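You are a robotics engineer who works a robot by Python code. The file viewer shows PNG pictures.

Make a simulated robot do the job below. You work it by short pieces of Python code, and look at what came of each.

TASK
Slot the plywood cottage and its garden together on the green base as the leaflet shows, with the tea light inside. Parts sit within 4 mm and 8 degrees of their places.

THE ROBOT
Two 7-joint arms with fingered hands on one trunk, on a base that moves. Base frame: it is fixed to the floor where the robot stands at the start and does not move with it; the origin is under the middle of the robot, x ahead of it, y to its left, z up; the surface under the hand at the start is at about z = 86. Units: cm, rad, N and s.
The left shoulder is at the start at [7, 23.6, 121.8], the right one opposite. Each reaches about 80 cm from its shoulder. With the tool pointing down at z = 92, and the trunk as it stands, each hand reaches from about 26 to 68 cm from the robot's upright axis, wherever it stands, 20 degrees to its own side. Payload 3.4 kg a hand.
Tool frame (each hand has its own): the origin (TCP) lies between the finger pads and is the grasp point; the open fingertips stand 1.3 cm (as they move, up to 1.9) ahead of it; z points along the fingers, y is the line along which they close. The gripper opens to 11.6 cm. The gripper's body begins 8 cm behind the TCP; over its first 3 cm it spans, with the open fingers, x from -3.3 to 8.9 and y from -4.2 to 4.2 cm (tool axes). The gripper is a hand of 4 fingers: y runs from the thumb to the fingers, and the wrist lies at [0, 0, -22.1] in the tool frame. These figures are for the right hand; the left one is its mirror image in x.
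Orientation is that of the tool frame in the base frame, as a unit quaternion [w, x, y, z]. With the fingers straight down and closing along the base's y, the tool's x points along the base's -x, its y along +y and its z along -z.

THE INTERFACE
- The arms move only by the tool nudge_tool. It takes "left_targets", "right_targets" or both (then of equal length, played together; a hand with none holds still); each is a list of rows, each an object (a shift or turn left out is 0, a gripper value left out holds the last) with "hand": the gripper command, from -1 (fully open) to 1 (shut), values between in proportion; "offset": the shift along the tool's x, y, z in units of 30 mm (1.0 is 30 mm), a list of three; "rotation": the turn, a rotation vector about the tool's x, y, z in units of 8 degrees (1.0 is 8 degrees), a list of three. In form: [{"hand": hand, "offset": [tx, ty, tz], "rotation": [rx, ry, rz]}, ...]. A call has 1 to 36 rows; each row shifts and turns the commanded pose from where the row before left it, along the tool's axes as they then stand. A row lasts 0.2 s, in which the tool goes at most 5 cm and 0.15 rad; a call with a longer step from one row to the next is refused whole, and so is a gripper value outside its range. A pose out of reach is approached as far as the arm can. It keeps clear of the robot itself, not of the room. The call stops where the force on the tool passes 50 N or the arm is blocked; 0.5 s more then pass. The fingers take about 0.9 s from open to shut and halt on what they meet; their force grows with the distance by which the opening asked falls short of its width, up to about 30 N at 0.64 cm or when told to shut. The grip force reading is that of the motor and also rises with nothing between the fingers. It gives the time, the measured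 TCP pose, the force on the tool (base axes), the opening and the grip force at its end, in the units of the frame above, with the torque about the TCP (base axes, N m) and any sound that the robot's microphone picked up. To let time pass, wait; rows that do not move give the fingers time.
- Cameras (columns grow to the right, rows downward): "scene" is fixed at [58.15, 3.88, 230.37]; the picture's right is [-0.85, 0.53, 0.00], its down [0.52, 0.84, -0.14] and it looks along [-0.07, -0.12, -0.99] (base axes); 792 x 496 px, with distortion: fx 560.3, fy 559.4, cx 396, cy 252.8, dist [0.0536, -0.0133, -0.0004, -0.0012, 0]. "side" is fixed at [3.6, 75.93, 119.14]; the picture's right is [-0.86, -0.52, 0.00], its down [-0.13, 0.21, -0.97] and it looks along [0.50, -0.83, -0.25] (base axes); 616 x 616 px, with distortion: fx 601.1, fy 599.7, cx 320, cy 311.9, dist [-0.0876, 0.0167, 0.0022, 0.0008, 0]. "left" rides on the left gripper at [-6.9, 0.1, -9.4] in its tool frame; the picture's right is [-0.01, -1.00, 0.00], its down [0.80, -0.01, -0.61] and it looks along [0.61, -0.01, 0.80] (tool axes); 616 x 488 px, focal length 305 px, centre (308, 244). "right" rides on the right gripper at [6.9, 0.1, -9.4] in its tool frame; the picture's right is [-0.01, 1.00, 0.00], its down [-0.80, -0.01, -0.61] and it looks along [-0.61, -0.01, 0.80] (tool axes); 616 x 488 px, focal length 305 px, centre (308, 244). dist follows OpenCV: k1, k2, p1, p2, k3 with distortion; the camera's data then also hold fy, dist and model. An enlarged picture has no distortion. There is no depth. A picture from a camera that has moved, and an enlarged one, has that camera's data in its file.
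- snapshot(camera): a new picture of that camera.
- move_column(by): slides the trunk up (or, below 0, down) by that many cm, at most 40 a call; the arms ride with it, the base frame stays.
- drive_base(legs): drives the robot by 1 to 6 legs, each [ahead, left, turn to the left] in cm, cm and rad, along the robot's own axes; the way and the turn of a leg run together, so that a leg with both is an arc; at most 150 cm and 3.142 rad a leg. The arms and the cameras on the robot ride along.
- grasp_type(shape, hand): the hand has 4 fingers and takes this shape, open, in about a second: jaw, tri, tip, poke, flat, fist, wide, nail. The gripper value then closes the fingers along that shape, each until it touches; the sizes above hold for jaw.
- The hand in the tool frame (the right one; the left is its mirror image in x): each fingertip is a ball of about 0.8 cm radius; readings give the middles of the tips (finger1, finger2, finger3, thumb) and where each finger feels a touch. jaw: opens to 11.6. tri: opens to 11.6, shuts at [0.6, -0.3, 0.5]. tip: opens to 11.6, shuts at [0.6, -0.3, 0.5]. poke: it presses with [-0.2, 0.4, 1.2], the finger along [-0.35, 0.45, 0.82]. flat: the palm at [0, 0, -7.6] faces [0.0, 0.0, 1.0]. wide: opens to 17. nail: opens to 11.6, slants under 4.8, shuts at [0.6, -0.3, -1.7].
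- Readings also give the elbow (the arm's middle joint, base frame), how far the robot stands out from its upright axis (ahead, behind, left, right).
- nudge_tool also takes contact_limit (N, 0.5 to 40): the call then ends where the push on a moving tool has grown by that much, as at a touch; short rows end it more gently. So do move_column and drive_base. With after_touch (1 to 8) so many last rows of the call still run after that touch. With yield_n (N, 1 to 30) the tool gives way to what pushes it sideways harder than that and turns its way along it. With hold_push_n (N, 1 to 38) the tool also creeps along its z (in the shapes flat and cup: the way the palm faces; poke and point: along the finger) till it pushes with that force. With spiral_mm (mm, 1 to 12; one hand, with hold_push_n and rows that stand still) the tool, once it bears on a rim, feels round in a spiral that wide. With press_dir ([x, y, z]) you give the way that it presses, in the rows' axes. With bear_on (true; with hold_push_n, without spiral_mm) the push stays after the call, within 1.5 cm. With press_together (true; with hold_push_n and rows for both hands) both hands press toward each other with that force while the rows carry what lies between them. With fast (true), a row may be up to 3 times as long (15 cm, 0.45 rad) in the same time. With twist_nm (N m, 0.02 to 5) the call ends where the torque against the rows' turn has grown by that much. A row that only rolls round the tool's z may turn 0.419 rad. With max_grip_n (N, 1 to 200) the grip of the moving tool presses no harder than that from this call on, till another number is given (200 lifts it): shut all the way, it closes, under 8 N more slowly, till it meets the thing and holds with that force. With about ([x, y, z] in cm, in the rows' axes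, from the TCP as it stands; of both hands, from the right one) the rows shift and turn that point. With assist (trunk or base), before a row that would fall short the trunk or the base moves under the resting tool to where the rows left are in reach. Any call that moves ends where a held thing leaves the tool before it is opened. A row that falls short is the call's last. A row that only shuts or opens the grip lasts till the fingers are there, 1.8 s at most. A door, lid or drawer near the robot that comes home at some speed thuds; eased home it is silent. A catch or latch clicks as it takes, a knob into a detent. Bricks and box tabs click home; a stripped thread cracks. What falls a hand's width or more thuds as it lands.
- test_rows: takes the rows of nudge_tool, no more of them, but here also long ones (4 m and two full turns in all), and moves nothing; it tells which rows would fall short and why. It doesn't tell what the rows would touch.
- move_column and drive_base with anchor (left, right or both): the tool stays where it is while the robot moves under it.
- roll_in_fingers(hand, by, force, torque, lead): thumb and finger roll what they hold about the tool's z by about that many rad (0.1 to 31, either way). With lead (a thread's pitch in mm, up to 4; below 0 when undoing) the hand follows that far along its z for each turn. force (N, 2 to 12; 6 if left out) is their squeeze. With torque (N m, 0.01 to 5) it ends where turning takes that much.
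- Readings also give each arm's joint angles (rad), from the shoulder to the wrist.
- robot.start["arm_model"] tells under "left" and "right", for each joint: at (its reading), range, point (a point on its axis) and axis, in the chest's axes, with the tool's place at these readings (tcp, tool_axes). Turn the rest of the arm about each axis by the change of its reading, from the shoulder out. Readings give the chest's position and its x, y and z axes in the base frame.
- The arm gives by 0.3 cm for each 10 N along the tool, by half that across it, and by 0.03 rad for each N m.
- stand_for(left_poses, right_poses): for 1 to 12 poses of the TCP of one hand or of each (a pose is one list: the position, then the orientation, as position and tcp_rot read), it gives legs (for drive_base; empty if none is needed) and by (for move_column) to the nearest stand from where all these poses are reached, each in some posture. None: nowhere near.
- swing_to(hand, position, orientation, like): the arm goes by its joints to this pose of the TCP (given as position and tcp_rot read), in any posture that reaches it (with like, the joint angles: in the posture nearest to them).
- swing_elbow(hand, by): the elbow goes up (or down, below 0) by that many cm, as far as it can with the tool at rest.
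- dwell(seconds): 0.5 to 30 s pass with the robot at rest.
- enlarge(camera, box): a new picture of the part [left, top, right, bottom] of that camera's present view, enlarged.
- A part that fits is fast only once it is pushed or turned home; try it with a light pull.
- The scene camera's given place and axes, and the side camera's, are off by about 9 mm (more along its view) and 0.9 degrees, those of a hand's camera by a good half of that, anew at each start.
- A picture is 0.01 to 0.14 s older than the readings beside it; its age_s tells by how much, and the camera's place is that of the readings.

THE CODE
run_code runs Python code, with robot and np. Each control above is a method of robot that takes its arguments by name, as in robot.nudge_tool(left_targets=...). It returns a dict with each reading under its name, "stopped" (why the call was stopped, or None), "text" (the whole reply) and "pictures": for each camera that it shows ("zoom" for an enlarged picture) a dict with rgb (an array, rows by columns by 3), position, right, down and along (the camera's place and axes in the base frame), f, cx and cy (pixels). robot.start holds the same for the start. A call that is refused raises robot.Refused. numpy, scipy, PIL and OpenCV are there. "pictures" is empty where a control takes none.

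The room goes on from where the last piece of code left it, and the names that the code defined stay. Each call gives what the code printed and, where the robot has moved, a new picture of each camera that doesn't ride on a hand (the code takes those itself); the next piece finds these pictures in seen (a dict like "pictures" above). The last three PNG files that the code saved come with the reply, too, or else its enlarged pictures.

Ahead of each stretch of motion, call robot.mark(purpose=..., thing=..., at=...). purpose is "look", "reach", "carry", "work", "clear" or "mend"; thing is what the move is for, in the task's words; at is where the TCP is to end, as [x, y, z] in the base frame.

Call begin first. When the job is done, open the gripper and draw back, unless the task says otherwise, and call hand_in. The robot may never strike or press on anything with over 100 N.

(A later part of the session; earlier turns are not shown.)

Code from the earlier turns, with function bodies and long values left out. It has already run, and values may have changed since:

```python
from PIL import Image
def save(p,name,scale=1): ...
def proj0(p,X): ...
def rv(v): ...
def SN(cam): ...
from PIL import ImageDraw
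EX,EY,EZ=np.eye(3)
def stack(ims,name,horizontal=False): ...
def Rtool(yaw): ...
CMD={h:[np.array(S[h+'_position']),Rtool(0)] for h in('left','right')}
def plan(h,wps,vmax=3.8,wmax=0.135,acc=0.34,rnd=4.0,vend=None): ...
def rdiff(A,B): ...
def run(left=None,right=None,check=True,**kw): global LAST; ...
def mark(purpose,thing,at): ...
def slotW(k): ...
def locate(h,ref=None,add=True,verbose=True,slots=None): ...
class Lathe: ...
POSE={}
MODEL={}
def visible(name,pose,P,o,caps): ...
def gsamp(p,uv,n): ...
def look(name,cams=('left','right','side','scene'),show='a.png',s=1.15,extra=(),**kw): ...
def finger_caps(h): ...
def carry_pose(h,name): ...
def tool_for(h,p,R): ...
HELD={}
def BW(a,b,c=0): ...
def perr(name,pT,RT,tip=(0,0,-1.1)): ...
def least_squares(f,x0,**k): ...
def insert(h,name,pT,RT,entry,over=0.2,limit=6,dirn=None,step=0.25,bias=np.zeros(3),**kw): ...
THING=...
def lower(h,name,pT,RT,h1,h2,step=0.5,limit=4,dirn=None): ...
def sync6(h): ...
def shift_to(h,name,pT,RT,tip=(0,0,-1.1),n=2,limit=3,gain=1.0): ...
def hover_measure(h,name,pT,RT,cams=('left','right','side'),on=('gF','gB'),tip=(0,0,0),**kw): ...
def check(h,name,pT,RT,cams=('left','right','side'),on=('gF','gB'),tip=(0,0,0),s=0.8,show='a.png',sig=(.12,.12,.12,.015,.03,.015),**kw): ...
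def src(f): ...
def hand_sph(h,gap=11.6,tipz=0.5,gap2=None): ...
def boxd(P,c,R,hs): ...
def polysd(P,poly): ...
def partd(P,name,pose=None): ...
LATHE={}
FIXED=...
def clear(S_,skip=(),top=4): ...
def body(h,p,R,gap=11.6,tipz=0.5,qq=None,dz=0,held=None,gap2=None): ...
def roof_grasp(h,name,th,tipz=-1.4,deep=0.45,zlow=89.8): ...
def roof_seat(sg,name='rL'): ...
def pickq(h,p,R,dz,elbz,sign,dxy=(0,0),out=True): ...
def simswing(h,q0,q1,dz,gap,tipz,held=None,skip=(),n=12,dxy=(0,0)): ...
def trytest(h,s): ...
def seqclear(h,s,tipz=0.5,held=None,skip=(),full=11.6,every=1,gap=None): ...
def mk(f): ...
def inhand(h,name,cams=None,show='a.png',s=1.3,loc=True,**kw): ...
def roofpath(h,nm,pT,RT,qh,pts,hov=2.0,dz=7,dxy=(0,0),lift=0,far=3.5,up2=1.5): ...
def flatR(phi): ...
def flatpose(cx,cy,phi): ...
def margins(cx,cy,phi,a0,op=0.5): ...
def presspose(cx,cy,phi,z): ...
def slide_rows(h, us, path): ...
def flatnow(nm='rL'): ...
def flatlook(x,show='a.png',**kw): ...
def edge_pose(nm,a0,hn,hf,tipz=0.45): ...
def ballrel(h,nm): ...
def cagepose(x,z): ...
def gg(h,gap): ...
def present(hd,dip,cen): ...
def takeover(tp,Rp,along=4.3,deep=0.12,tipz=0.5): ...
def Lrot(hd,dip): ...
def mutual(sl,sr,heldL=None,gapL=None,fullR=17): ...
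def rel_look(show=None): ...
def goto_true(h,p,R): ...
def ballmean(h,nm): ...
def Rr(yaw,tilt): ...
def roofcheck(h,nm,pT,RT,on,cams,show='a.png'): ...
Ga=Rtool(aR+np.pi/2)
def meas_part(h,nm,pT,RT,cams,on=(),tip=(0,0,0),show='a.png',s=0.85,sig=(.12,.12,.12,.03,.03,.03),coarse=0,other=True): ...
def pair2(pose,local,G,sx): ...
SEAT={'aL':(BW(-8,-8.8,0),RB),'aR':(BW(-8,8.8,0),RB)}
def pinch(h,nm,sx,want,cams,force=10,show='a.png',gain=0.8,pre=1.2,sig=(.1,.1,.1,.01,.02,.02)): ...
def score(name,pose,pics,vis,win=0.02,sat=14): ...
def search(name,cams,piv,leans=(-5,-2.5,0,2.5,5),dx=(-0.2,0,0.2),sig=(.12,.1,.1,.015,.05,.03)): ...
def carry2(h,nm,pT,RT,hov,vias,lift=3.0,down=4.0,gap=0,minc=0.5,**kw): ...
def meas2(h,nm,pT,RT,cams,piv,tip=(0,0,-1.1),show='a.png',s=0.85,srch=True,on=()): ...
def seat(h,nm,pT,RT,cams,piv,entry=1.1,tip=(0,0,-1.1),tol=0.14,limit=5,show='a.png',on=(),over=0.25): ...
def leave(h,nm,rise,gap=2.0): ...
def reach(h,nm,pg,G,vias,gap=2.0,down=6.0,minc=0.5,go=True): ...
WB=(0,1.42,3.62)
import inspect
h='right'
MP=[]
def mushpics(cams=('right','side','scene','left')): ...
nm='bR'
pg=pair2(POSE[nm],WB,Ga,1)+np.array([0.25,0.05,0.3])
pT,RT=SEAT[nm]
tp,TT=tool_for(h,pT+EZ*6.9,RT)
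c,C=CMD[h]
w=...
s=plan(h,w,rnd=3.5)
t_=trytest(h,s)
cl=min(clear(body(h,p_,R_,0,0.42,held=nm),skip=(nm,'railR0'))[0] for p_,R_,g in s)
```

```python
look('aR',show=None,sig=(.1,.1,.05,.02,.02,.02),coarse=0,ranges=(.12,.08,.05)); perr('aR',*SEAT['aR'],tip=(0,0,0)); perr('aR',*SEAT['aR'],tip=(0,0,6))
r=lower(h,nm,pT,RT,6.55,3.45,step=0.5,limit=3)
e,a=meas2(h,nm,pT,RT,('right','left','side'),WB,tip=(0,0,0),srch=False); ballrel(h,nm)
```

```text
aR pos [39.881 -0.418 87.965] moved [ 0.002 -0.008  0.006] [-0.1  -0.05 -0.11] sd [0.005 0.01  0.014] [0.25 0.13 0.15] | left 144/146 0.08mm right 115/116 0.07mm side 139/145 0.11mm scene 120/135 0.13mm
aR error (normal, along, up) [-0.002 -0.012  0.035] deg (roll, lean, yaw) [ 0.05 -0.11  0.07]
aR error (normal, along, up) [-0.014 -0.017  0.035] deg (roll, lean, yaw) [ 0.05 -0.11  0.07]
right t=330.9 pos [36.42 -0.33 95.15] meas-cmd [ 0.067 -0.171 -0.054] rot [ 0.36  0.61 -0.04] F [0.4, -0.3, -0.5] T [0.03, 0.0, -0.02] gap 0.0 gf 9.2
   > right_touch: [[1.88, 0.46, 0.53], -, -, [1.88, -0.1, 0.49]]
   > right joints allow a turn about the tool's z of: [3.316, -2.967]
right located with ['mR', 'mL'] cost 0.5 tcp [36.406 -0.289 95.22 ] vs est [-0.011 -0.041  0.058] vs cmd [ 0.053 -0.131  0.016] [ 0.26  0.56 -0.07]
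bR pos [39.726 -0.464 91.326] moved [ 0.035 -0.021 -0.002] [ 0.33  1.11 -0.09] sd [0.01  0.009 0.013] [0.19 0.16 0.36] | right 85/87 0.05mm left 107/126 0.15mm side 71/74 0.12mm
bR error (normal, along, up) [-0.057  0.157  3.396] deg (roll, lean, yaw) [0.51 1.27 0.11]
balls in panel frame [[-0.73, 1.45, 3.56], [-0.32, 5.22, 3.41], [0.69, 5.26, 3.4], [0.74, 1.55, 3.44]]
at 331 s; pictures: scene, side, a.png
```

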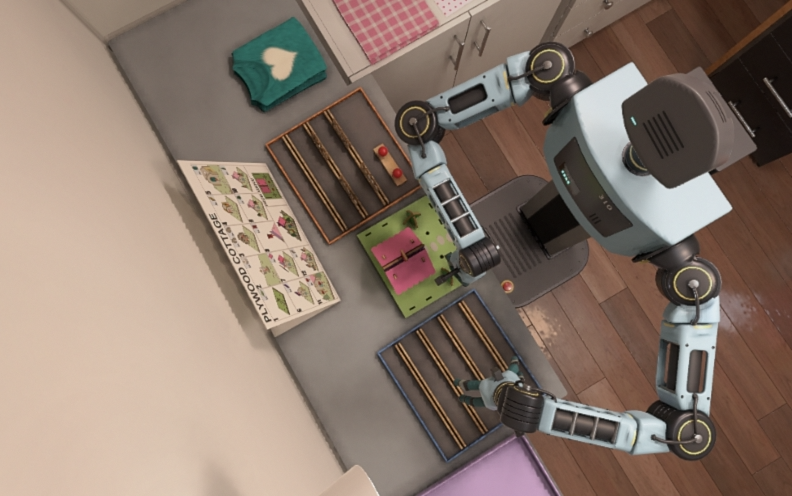

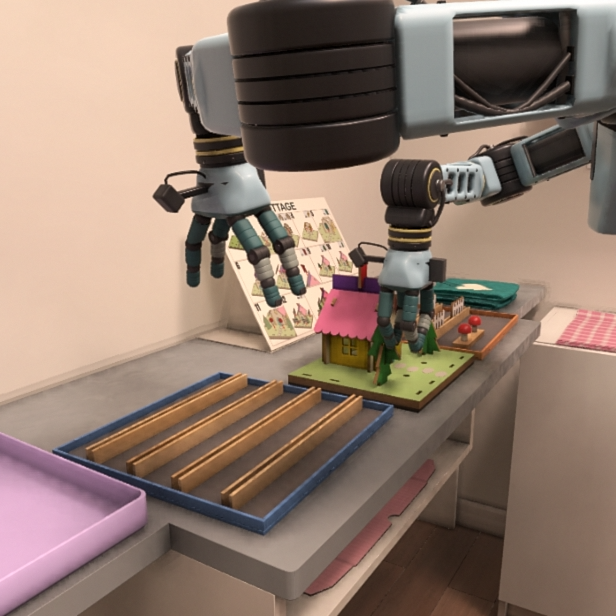

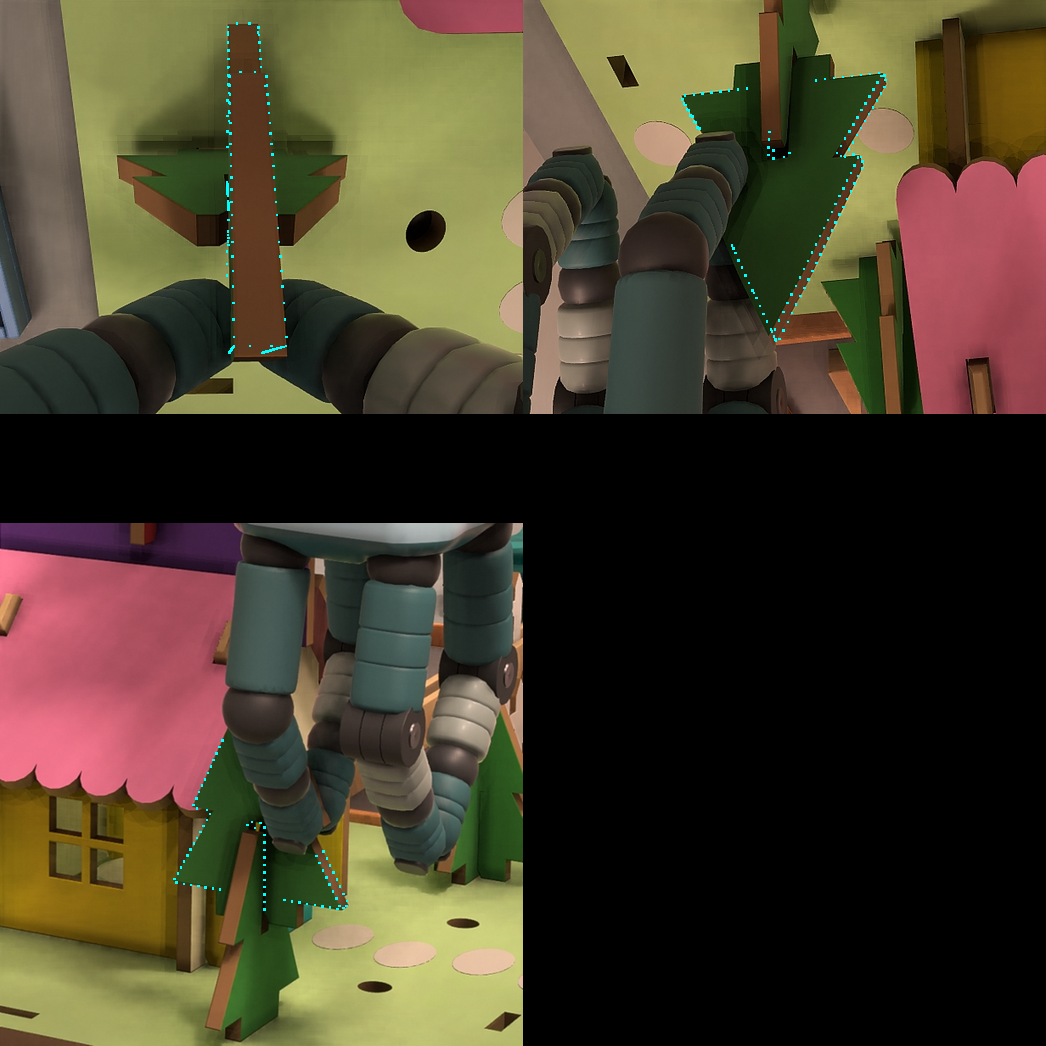

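```python
r=insert(h,nm,pT,RT,3.35,over=0.25,limit=5,step=0.3)
e,a=meas2(h,nm,pT,RT,('right','left','side'),WB,tip=(0,0,0),srch=False); ballrel(h,nm)
```

```text
right t=334.6 pos [36.63 -0.36 91.74] meas-cmd [ 0.155 -0.179  0.209] rot [ 0.15  0.21 -0.57] F [-0.5, 0.2, 2.2] T [0.02, -0.06, 0.03] gap 0.0 gf 10.2
STOPPED: stopped in row 14 (right hand): the force on the tool changed by as much as was asked; the commanded pose now lies on the row's line, as far along as the tool got
   > right_touch: [[1.91, 0.26, 0.35], -, -, [1.87, -0.19, 0.53]]
   > right joints allow a turn about the tool's z of: [3.665, -2.967]
   > stopped in row 14 (right hand): the force on the tool changed by as much as was asked; the commanded pose now lies on the row's line, as far along as the tool got
right located with ['fRi', 'mL'] cost 0.3 tcp [36.625 -0.24  91.786] vs est [-0.013 -0.016 -0.013] vs cmd [ 0.15  -0.059  0.254] [ 0.18  0.16 -0.45]
bR pos [39.919 -0.44  87.969] moved [0.06  0.012 0.024] [ 1.1   2.02 -0.33] sd [0.01  0.008 0.013] [0.18 0.16 0.35] | right 66/68 0.03mm left 115/139 0.16mm side 55/58 0.09mm
bR error (normal, along, up) [-0.033 -0.035  0.039] deg (roll, lean, yaw) [ 0.71  2.1  -0.73]
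balls in panel frame [[-0.69, 1.45, 3.45], [-0.39, 5.2, 3.27], [0.62, 5.25, 3.29], [0.74, 1.4, 3.47]]
at 335 s; pictures: scene, side, a.png
```

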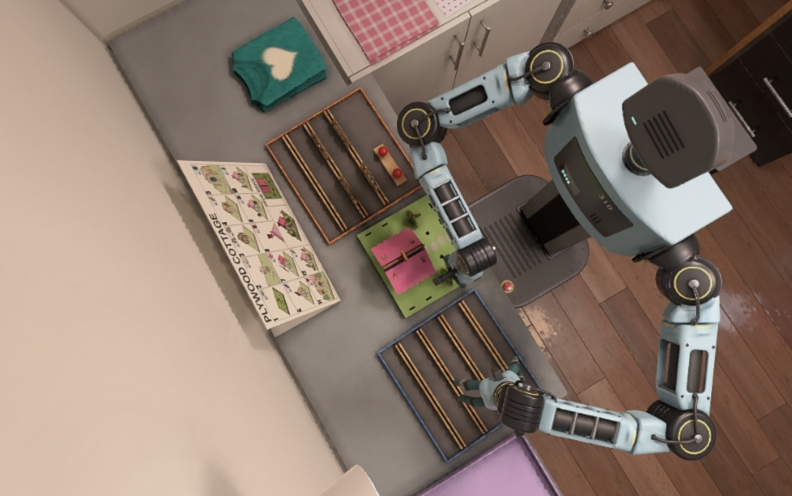

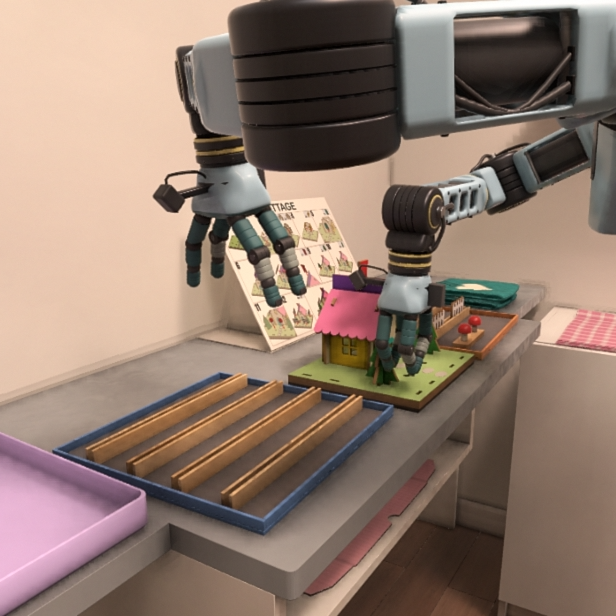

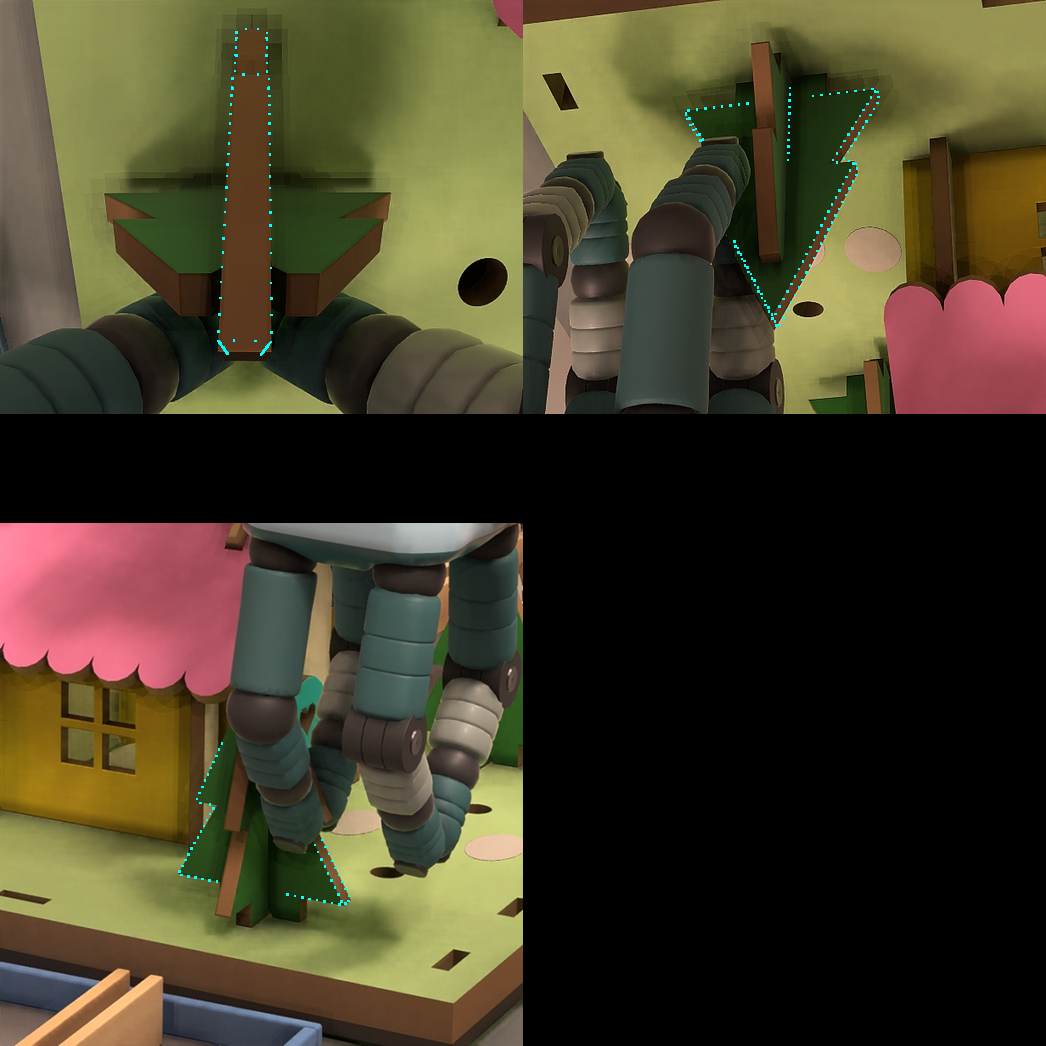

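```python
print([(i,m[0],m[1],m[2]['rgb'].shape) for i,m in enumerate(MP)])
ims=[Image.fromarray(m[2]['rgb']) for m in MP]
W=616;I=Image.new('RGB',(W*3,616*2))
for j,k in enumerate([0,1,2,5,6,7][:len(MP)]):
    if k<len(ims): I.paste(ims[k].crop((0,0,616,616)),((j%3)*W,(j//3)*616))
I.save('a.png')
stack([ims[3],ims[4]],'b.png',True)
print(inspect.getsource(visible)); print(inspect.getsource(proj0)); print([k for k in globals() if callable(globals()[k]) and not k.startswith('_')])
```

```text
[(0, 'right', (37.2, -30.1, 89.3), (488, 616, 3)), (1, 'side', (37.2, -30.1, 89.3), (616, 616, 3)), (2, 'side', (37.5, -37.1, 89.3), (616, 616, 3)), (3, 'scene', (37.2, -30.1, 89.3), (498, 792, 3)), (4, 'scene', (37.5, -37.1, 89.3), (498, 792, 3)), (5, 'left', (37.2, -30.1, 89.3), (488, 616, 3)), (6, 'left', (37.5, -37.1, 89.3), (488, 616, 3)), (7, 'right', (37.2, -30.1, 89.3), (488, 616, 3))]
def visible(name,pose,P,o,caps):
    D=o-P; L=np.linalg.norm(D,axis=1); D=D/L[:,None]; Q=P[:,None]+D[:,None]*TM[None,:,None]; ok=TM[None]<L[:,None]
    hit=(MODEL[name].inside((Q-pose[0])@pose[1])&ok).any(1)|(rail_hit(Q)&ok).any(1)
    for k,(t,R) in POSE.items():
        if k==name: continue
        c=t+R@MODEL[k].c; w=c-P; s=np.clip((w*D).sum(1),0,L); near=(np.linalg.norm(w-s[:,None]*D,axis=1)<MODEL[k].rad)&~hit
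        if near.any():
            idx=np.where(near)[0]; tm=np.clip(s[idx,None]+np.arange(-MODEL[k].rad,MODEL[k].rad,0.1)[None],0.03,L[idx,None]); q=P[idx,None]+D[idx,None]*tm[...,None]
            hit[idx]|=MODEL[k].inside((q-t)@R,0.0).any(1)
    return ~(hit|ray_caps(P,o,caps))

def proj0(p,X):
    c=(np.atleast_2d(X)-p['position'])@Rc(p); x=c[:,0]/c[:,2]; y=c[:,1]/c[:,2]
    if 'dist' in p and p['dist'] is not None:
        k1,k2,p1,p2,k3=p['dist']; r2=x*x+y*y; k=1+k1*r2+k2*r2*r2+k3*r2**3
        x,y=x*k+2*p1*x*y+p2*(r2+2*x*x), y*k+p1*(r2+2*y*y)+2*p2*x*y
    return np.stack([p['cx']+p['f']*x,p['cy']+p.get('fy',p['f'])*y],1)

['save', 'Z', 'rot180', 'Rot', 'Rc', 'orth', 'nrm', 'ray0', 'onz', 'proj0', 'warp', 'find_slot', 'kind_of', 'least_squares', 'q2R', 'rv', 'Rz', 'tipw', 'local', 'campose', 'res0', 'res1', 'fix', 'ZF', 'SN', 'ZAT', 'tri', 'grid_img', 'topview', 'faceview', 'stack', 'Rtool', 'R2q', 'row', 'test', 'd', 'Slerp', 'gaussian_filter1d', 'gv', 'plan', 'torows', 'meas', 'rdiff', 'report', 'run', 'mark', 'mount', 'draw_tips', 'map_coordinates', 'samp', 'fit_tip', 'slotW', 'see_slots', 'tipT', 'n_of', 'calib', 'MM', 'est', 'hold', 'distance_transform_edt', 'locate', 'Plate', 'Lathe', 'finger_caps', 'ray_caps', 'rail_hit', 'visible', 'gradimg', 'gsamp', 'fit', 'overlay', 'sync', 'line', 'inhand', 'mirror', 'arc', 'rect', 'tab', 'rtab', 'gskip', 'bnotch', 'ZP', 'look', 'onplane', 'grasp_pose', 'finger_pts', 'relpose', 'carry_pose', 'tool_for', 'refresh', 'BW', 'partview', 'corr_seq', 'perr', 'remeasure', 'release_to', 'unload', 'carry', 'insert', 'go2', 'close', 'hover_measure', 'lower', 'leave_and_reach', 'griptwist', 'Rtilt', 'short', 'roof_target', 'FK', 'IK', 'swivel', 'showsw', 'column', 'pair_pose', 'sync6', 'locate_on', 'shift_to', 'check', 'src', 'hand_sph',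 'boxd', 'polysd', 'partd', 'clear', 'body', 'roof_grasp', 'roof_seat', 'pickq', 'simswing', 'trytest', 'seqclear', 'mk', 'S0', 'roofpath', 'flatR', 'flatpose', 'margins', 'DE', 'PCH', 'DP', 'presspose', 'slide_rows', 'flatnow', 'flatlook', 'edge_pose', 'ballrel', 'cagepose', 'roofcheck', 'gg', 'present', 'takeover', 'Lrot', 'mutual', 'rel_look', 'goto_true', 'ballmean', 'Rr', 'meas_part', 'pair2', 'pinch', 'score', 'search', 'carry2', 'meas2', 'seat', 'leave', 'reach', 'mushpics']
at 335 s; pictures: a.png, b.png
```

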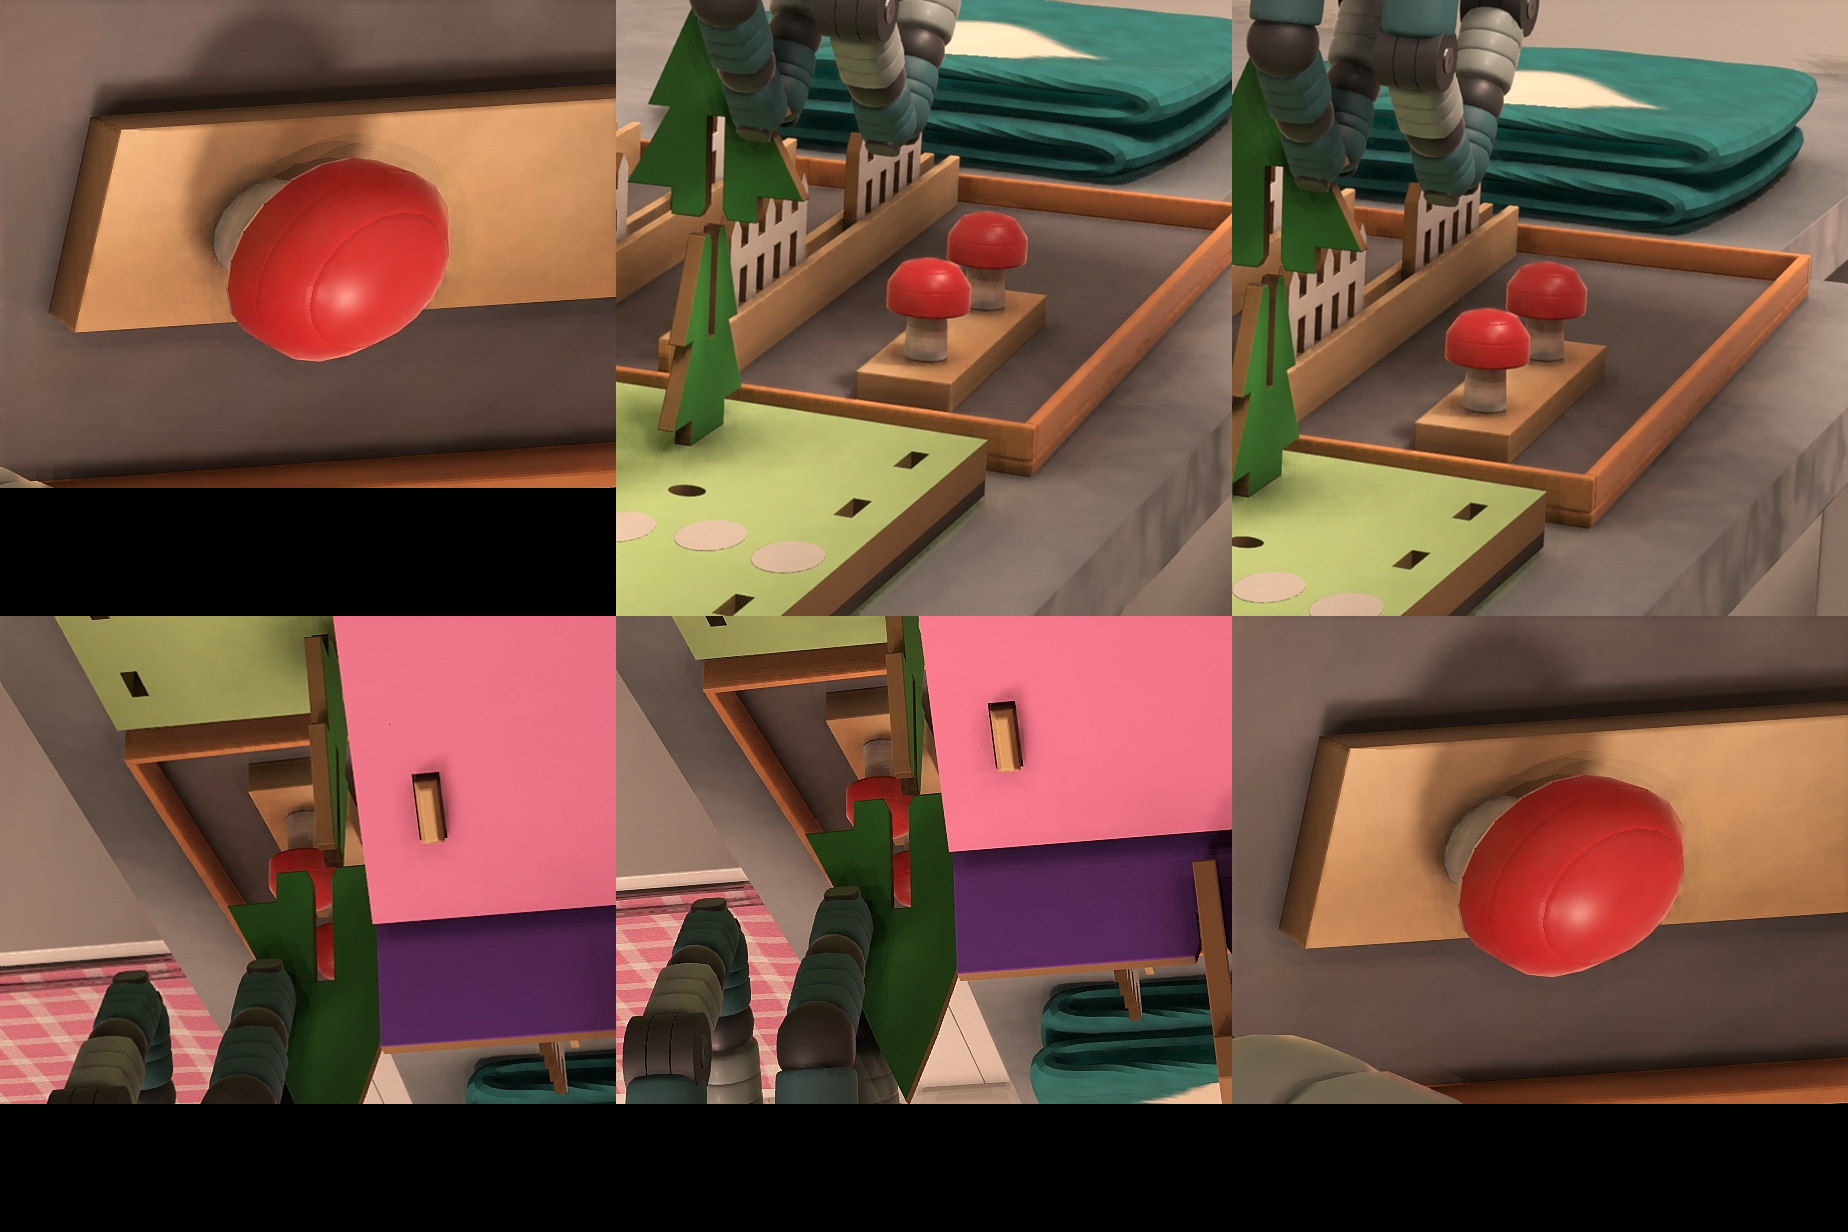

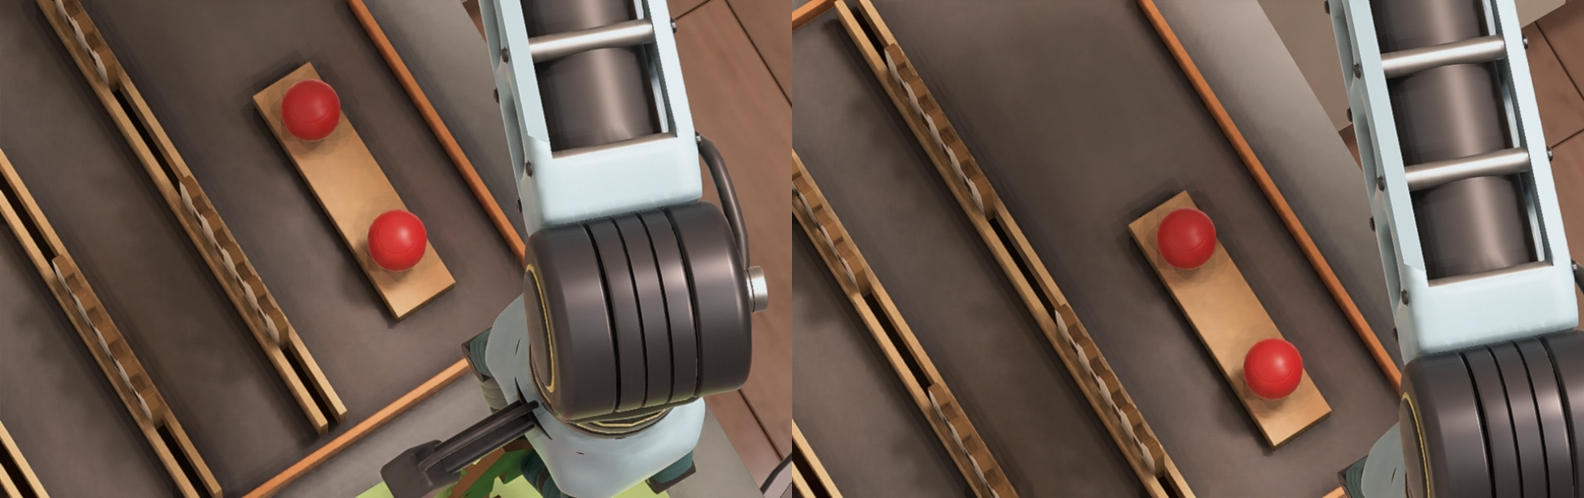

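```python
def mprof(q):
    R1,z0,z1,R2,z2,z3,rs=q[:7]; rp,zp=(q[7:9] if len(q)>7 else (0.5,-1.0))
    return np.array([(0,zp),(rp-0.12,zp),(rp,zp+0.2),(rp,-0.001),(rs,0),(rs,z0-0.001),(R1,z0),(R1,z1),(R2,z2),(0,z3)])
def silh(prof,pose,o,zmin=-9):
    t,R=pose; ol=R.T@(o-t); rho=np.hypot(*ol[:2]); p0=np.arctan2(ol[1],ol[0]); out=[]   # (seg, u, phi, is_rim)
    D=np.diff(prof,axis=0); L=np.linalg.norm(D,axis=1); N=np.c_[D[:,1],-D[:,0]]/L[:,None]
    face=lambda i,ph:N[i,0]*(rho*np.cos(ph-p0)-prof[i,0])+N[i,1]*(ol[2]-prof[i,1])
    for i in range(len(D)):
        if abs(N[i,0])>0.05 and prof[i,1]>=zmin:
            c_=(N[i,0]*prof[i,0]-N[i,1]*(ol[2]-prof[i,1]))/(N[i,0]*rho)
            if abs(c_)<1:
                n=max(1,int(L[i]/0.12))
                for sg in(-1,1): out+=[(i,(k+.5)/n,p0+sg*np.arccos(c_),0) for k in range(n)]
        if i>0 and prof[i,1]>=zmin and D[i-1,0]*D[i,1]-D[i-1,1]*D[i,0]>0:
            ph=np.arange(0,2*np.pi,0.14/max(prof[i,0],.3)); out+=[(i,0,a,1) for a in ph[face(i-1,ph)*face(i,ph)<0]]
    return np.array(out)
def silpts(prof,S):
    i=S[:,0].astype(int); D=prof[i+1]-prof[i]; rz=prof[i]+D*S[:,1:2]; c,s_=np.cos(S[:,2]),np.sin(S[:,2])
    P=np.c_[rz[:,0]*c,rz[:,0]*s_,rz[:,1]]; Tn=np.where(S[:,3:4]>0,np.c_[-s_,c,0*c],np.c_[D[:,0]*c,D[:,0]*s_,D[:,1]]); return P,Tn/np.linalg.norm(Tn,axis=1)[:,None]
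def setm(q):
    global MQ; MQ=np.array(q,float); pr=mprof(MQ)
    for k in('mL','mR'): MODEL[k]=Lathe(pr,[tuple(pr[i]) for i in(1,4,6,7,8)]); LATHE[k]=np.r_[[(-0.5,pr[0,1])],pr,[(-0.5,pr[-1,1])]]
def fitround(name,pics,sig=(.2,.2,.2,.02,.02),qsig=None,ranges=(.25,.15,.1,.06),zmin=-9,show='a.png',piv=2.0,caps=None,s=0.9):
    t0,R0=POSE[name]; c0=t0+R0[:,2]*piv; caps=finger_caps('left')+finger_caps('right') if caps is None else caps
    nq=0 if qsig is None else len(qsig); sg=np.r_[sig,qsig if nq else []]; v=np.zeros(5+nq); q0=MQ.copy()
    def ps(v): R=rv(np.array([v[3],v[4],0]))@R0; return c0+v[:3]-R[:,2]*piv,R
    def pf(v): q=q0.copy(); q[:nq]+=v[5:]; return mprof(q)
    for rg in list(ranges)+[ranges[-1]]:
        obs=[]; t,R=ps(v); pr=pf(v)
        if nq: q=q0.copy(); q[:nq]+=v[5:]; setm(q)
        for p in pics:
            S=silh(pr,(t,R),p['position'],zmin); L,Tn=silpts(pr,S); P=t+L@R.T; Hh,W=p['rgb'].shape[:2]; uv=proj0(p,P); dz=(P-p['position'])@p['along']
            ok=(dz>1)&(uv[:,0]>6)&(uv[:,0]<W-6)&(uv[:,1]>6)&(uv[:,1]<Hh-6)
            if ok.any(): ok[ok]=visible(name,(t,R),P[ok],p['position'],caps)
            if not ok.any(): continue
            S,P,uv=S[ok],P[ok],uv[ok]; ppc=p['f']/dz[ok]; e=proj0(p,P+Tn[ok]@R.T*0.01)-uv; e/=np.linalg.norm(e,axis=1)[:,None]; n=np.c_[-e[:,1],e[:,0]]
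            o=np.linspace(-rg,rg,41); G=gsamp(p,uv[:,None]+n[:,None]*(o[None]*ppc[:,None])[...,None],n)
            pk=np.zeros_like(G,bool); pk[:,1:-1]=(G[:,1:-1]>=G[:,:-2])&(G[:,1:-1]>G[:,2:])&(G[:,1:-1]>1.6)
            k=np.argmax(pk*np.minimum(G,12)*np.exp(-(o/rg)**2),1); good=pk[np.arange(len(k)),k]
            if good.any(): obs.append((p,S[good],(uv+n*(o[k]*ppc)[:,None])[good],n[good],ppc[good],{'scene':0.035,'side':0.025}.get(p['cam'],0.02)*max(1,np.sqrt(good.sum()/25)),S))
        def errs(v):
            t,R=ps(v); pr=pf(v); return [((proj0(p,t+silpts(pr,S)[0]@R.T)-q)*n).sum(1)/ppc for p,S,q,n,ppc,s_,_ in obs]
        so=least_squares(lambda v:np.concatenate([v/sg]+[e/np.sqrt(1+abs(e)/(rg*.25))/o[5] for e,o in zip(errs(v),obs)]),v,x_scale=[1,1,1,.3,.3]+[1]*nq); v=so.x
    POSE[name]=t,R=ps(v); sd=np.sqrt(np.diag(np.linalg.inv(so.jac.T@so.jac)))
    if nq: q=q0.copy(); q[:nq]+=v[5:]; setm(q); print('shape',MQ.round(3),sd[5:].round(3))
    print(name,t.round(3),'axis',np.degrees(R[:2,2]).round(2),'moved',v[:3].round(3),'sd',sd[:3].round(3),np.degrees(sd[3:5]).round(2),'|',' '.join('%s %d/%d %.2fmm'%(o[0]['cam'],len(o[1]),len(o[6]),10*np.median(abs(e))) for e,o in zip(errs(v),obs)))
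    if show:
        ims=[]
        for p,S,q,n,ppc,s_,S0_ in obs:
            uv=proj0(p,t+silpts(mprof(MQ),S0_)[0]@R.T); c=proj0(p,t+R[:,2]*1.2)[0]; hw=ppc.mean()*3.2; k=480/(2*hw)
            I=Image.fromarray(p['rgb']).transform((480,480),Image.EXTENT,(c[0]-hw,c[1]-hw,c[0]+hw,c[1]+hw),Image.BICUBIC); D=ImageDraw.Draw(I)
            for u_,v_ in (uv+0.5*0-(c-hw))*k: D.rectangle([u_-1,v_-1,u_+0.5,v_+0.5],fill=(0,255,255))
            ims.append(I)
        stack(ims,show,True)
    return POSE[name]
setm([1.3,1.6,2.4,0.9,3.0,3.2,0.68,0.5,-1.0])
POSE['mR']=(np.array([37.2,-30.1,87.7]),np.eye(3)); POSE['mL']=(np.array([37.5,-37.1,87.7]),np.eye(3))
_sv={k:POSE.pop(k) for k in('bL','bR')}
fitround('mR',[MP[i][2] for i in(0,7,1,3)],sig=(.3,.3,.3,.002,.002),zmin=-0.0005,caps=finger_caps('left'),show=None,ranges=(.35,.25,.15))
fitround('mR',[MP[i][2] for i in(0,7,1,3)],sig=(.3,.3,.3,.002,.002),qsig=[.1]*7,zmin=-0.0005,caps=finger_caps('left'),ranges=(.15,.1,.06))
fitround('mL',[MP[i][2] for i in(2,4)],sig=(.3,.3,.3,.002,.002),zmin=-0.0005,caps=finger_caps('left'),show='b.png',ranges=(.35,.25,.15,.1))
POSE.update(_sv)
```

```text
mR [ 37.041 -30.352  87.64 ] axis [-0.02  0.04] moved [-0.159 -0.25  -0.06 ] sd [0.004 0.009 0.01 ] [0.11 0.11] | right 96/96 0.15mm right 96/96 0.15mm side 111/111 0.15mm scene 71/71 0.45mm
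shape [ 1.286  1.603  2.365  0.892  2.962  3.231  0.67   0.5   -1.   ] [0.006 0.024 0.03  0.025 0.033 0.039 0.011]
mR [ 37.044 -30.335  87.683] axis [-0.02  0.04] moved [0.002 0.017 0.043] sd [0.006 0.012 0.02 ] [0.11 0.11] | right 96/96 0.07mm right 96/96 0.07mm side 119/119 0.12mm scene 68/70 0.23mm
mL [ 37.31  -37.303  87.692] axis [-0.    0.01] moved [-0.19  -0.202 -0.008] sd [0.01  0.02  0.011] [0.11 0.11] | side 101/102 0.17mm scene 70/70 0.32mm
at 335 s; pictures: a.png, b.png
```

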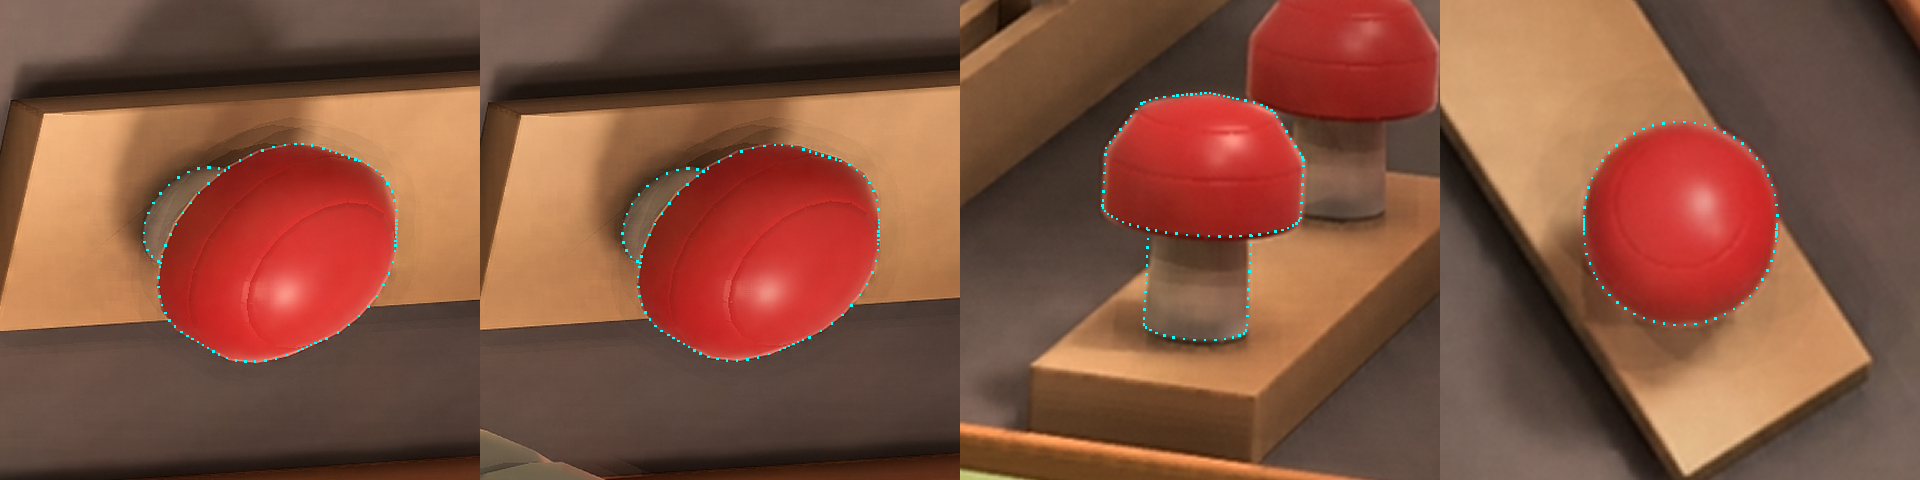

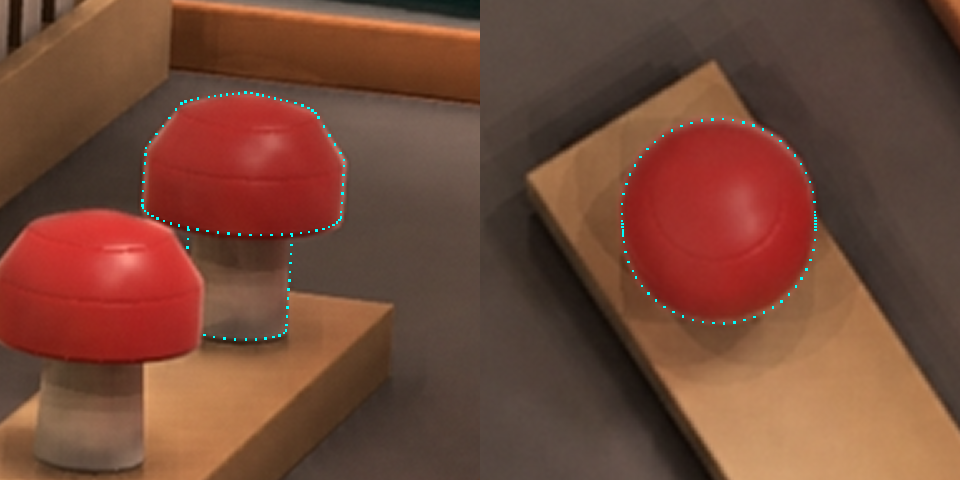

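```python
FIXED['mush']=(np.array([37.18,-33.82,87.1]),FIXED['mush'][1],np.array([1.5,6.1,0.58]))
setm([1.295,1.6,2.39,0.89,2.97,3.22,0.67,0.5,-1.0])
SEAT['mR']=(BW(-9.7,-3.6,0),np.eye(3)); SEAT['mL']=(BW(-9.7,3.6,0),np.eye(3))
print(slotW('mR'),slotW('mL'),SEAT['mR'][0],SEAT['mL'][0]); print(Ga.round(2))
POSE['bR']=SEAT['bR']
def mclear(pos,yaw,sx,skip,gap=3.8):
    G=Rtool(np.radians(yaw)); p=pos+EZ*2.0-G@np.array([sx*1.9,0,0.42]); out=[]
    for dz in(0,1.5,3,4.5,6,8,10):
        out.append(clear(body('right',p+EZ*dz,G,gap,0.42),skip=skip+('base','mush','trayR'),top=1)[0])
        out.append(clear(body('right',p+EZ*dz,G,2.4 if sx==1 else 0,0.42,gap2=0 if sx==1 else 2.4),skip=skip+('base','mush','trayR'),top=1)[0])
    return min(out)
for yaw in range(60,300,15):
    print(yaw,[ (k,sx,mclear(SEAT[k][0],yaw,sx,())) for k in('mR','mL') for sx in(1,-1)])
```

```text
[ 38.165 -12.804  87.93 ] [38.176 -5.604 87.93 ] [ 38.165 -12.804  87.93 ] [38.176 -5.604 87.93 ]
[[ 0.04 -1.    0.  ]
 [-1.   -0.04  0.  ]
 [ 0.    0.   -1.  ]]
60 [('mR', 1, (-1.47, 'rR', 'prox')), ('mR', -1, (-1.49, 'bL', 'prox')), ('mL', 1, (-1.45, 'rL', 'prox')), ('mL', -1, (-1.45, 'rL', 'prox'))]
75 [('mR', 1, (-1.49, 'rR', 'prox')), ('mR', -1, (-1.39, 'rR', 'prox')), ('mL', 1, (-1.32, 'rL', 'prox')), ('mL', -1, (-1.27, 'rL', 'prox'))]
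90 [('mR', 1, (-1.45, 'rR', 'prox')), ('mR', -1, (-1.45, 'rR', 'prox')), ('mL', 1, (-1.39, 'rL', 'prox')), ('mL', -1, (-1.39, 'rL', 'prox'))]
105 [('mR', 1, (-1.21, 'rR', 'prox')), ('mR', -1, (-1.39, 'rR', 'prox')), ('mL', 1, (-1.45, 'rL', 'prox')), ('mL', -1, (-1.47, 'rL', 'prox'))]
120 [('mR', 1, (-1.43, 'rR', 'prox')), ('mR', -1, (-1.43, 'rR', 'prox')), ('mL', 1, (-1.46, 'bR', 'prox')), ('mL', -1, (-1.49, 'rL', 'prox'))]
135 [('mR', 1, (-0.64, 'ridge', 'prox')), ('mR', -1, (-1.5, 'rR', 'prox')), ('mL', 1, (-1.87, 'ridge', 'cam')), ('mL', -1, (-1.35, 'rL', 'prox'))]
150 [('mR', 1, (0.37, 'rL', 'prox')), ('mR', -1, (-1.49, 'rR', 'prox')), ('mL', 1, (-1.79, 'ridge', 'cam')), ('mL', -1, (-1.28, 'ridge', 'cam'))]
165 [('mR', 1, (0.55, 'bL', 'distal')), ('mR', -1, (-1.46, 'rR', 'prox')), ('mL', 1, (-1.08, 'bR', 'prox')), ('mL', -1, (-1.6, 'chim', 'cam'))]
180 [('mR', 1, (-0.32, 'bL', 'distal')), ('mR', -1, (-0.97, 'rR', 'prox')), ('mL', 1, (-0.23, 'bR', 'distal')), ('mL', -1, (-1.02, 'rR', 'prox'))]
195 [('mR', 1, (-1.13, 'bL', 'prox')), ('mR', -1, (-1.65, 'chim', 'cam')), ('mL', 1, (0.64, 'bR', 'distal')), ('mL', -1, (-1.5, 'rL', 'prox'))]
210 [('mR', 1, (-1.88, 'ridge', 'cam')), ('mR', -1, (-1.32, 'rR', 'prox')), ('mL', 1, (0.31, 'rR', 'prox')), ('mL', -1, (-1.45, 'rL', 'prox'))]
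225 [('mR', 1, (-1.79, 'ridge', 'cam')), ('mR', -1, (-1.37, 'rR', 'prox')), ('mL', 1, (-0.65, 'ridge', 'prox')), ('mL', -1, (-1.44, 'rL', 'prox'))]
240 [('mR', 1, (-1.49, 'bL', 'prox')), ('mR', -1, (-1.47, 'rR', 'prox')), ('mL', 1, (-1.45, 'rL', 'prox')), ('mL', -1, (-1.45, 'rL', 'prox'))]
255 [('mR', 1, (-1.39, 'rR', 'prox')), ('mR', -1, (-1.49, 'rR', 'prox')), ('mL', 1, (-1.27, 'rL', 'prox')), ('mL', -1, (-1.32, 'rL', 'prox'))]
270 [('mR', 1, (-1.45, 'rR', 'prox')), ('mR', -1, (-1.45, 'rR', 'prox')), ('mL', 1, (-1.39, 'rL', 'prox')), ('mL', -1, (-1.39, 'rL', 'prox'))]
285 [('mR', 1, (-1.39, 'rR', 'prox')), ('mR', -1, (-1.21, 'rR', 'prox')), ('mL', 1, (-1.47, 'rL', 'prox')), ('mL', -1, (-1.45, 'rL', 'prox'))]
at 335 s; pictures: none, as the robot has not moved
```

```python
def Gm(yaw,tilt): return Rtool(np.radians(yaw))@rv(np.radians([0,tilt,0]))
def mclear(pos,G,sx,skip,gap=3.7):
    p=pos+EZ*2.0-G@np.array([sx*1.9,0,0.42]); out=[]
    for dz in(0,1.5,3,4.5,6,8,10):
        out.append(clear(body('right',p+EZ*dz,G,gap,0.42),skip=skip+('base','mush','trayR'),top=1)[0])
        out.append(clear(body('right',p+EZ*dz,G,2.4 if sx==1 else 0,0.42,gap2=0 if sx==1 else 2.4),skip=skip+('base','mush','trayR'),top=1)[0])
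    return min(out)
print(Gm(180,10)[:,2])
for tilt in(0,6,9,12):
    print(tilt,[(yaw,mclear(SEAT['mR'][0],Gm(yaw,tilt),1,())) for yaw in(145,150,155,160,165,170)])
    print(tilt,[(yaw,mclear(SEAT['mL'][0],Gm(yaw,tilt),1,())) for yaw in(190,195,200,205,210,215)])
```

```text
[ 0.174 -0.    -0.985]
0 [(145, (0.05, 'rL', 'prox')), (150, (0.39, 'rL', 'prox')), (155, (0.77, 'rL', 'prox')), (160, (0.84, 'bL', 'distal')), (165, (0.56, 'bL', 'distal')), (170, (0.27, 'bL', 'distal'))]
0 [(190, (0.36, 'bR', 'distal')), (195, (0.65, 'bR', 'distal')), (200, (0.93, 'bR', 'distal')), (205, (0.69, 'rR', 'prox')), (210, (0.32, 'rR', 'prox')), (215, (-0.01, 'rR', 'prox'))]
6 [(145, (0.41, 'rL', 'prox')), (150, (0.79, 'rL', 'prox')), (155, (1.19, 'rL', 'prox')), (160, (1.03, 'bL', 'distal')), (165, (0.76, 'bL', 'distal')), (170, (0.5, 'bL', 'distal'))]
6 [(190, (0.58, 'bR', 'distal')), (195, (0.84, 'bR', 'distal')), (200, (1.12, 'bR', 'distal')), (205, (1.12, 'rR', 'prox')), (210, (0.72, 'rR', 'prox')), (215, (0.34, 'rR', 'prox'))]
9 [(145, (0.59, 'rL', 'prox')), (150, (0.99, 'rL', 'prox')), (155, (1.36, 'bL', 'distal')), (160, (1.09, 'bL', 'distal')), (165, (0.84, 'bL', 'distal')), (170, (0.58, 'bL', 'distal'))]
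9 [(190, (0.67, 'bR', 'distal')), (195, (0.93, 'bR', 'distal')), (200, (1.18, 'bR', 'distal')), (205, (1.33, 'rR', 'prox')), (210, (0.92, 'rR', 'prox')), (215, (0.52, 'rR', 'prox'))]
12 [(145, (0.78, 'rL', 'prox')), (150, (1.19, 'rL', 'prox')), (155, (1.43, 'bL', 'distal')), (160, (1.16, 'bL', 'distal')), (165, (0.91, 'bL', 'distal')), (170, (0.65, 'bL', 'distal'))]
12 [(190, (0.74, 'bR', 'distal')), (195, (1.0, 'bR', 'distal')), (200, (1.25, 'bR', 'distal')), (205, (1.51, 'bR', 'distal')), (210, (1.12, 'rR', 'prox')), (215, (0.71, 'rR', 'prox'))]
at 335 s; pictures: none, as the robot has not moved
```

```python
carry_pose('right','bR')
r=leave(h,'bR',6.5,gap=2.0)
locate(h,add=False); look('bR',show='a.png',s=0.8,sig=(.1,.1,.05,.03,.03,.02),coarse=0,ranges=(.15,.12,.08,.05)); perr('bR',*SEAT['bR'],tip=(0,0,0))
look('aR',show=None,sig=(.1,.1,.05,.02,.02,.02),coarse=0,ranges=(.12,.08,.05)); perr('aR',*SEAT['aR'],tip=(0,0,0))
nm='mR'; GR_=Gm(156,6); GL_=Gm(203,6)
def mgrip(nm,G): return POSE[nm][0]+EZ*2.0-G@np.array([1.9,0,0.42])
pg=mgrip(nm,GR_)+np.array([0.1,0.1,0.1]); print(pg)
reach(h,nm,pg,GR_,[(35.0,-5,100),(33.8,-20,100)],gap=4.2,down=4.5,go=False)
```

```text
[(0.24, 'aR', 'distal'), (0.24, 'aR', 'distal')]
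right t=337.5 pos [36.57 -0.37 98.25] meas-cmd [-0.055 -0.13   0.008] rot [ 0.15  0.32 -0.69] F [0.6, 0.2, -0.8] T [-0.01, 0.01, 0.0] gap 2.13 gf 0.1
   > right joints allow a turn about the tool's z of: [3.142, -2.967]
right located with ['fRo', 'fRi', 'mR'] cost 1.6 tcp [36.584 -0.261 98.292] vs est [-0.051  0.062  0.038] vs cmd [-0.041 -0.02   0.05 ] [ 0.12  0.27 -0.47]
bR pos [39.945 -0.471 87.979] moved [-0.12   0.06   0.008] [-1.29 -1.31  0.46] sd [0.006 0.007 0.014] [0.17 0.14 0.2 ] | left 114/174 0.16mm right 96/99 0.05mm side 103/125 0.21mm scene 62/166 0.23mm
bR error (normal, along, up) [-0.064 -0.062  0.049] deg (roll, lean, yaw) [-0.59  0.8  -0.25]
aR pos [39.92  -0.441 87.955] moved [ 0.063 -0.007 -0.011] [-0.35  0.53 -0.18] sd [0.005 0.014 0.02 ] [0.34 0.14 0.18] | left 49/85 0.26mm right 130/135 0.09mm side 81/86 0.13mm scene 124/136 0.15mm
aR error (normal, along, up) [ 0.037 -0.034  0.025] deg (roll, lean, yaw) [-0.3   0.42 -0.11]
[ 35.377 -29.449  90.002]
14 [((0.65, 'mR', 'distal'), 13), ((0.66, 'mR', 'distal'), 12), ((1.05, 'mR', 'distal'), 11), ((2.14, 'mR', 'distal'), 10)]
every row is in reach
at 338 s; pictures: scene, side, a.png
```

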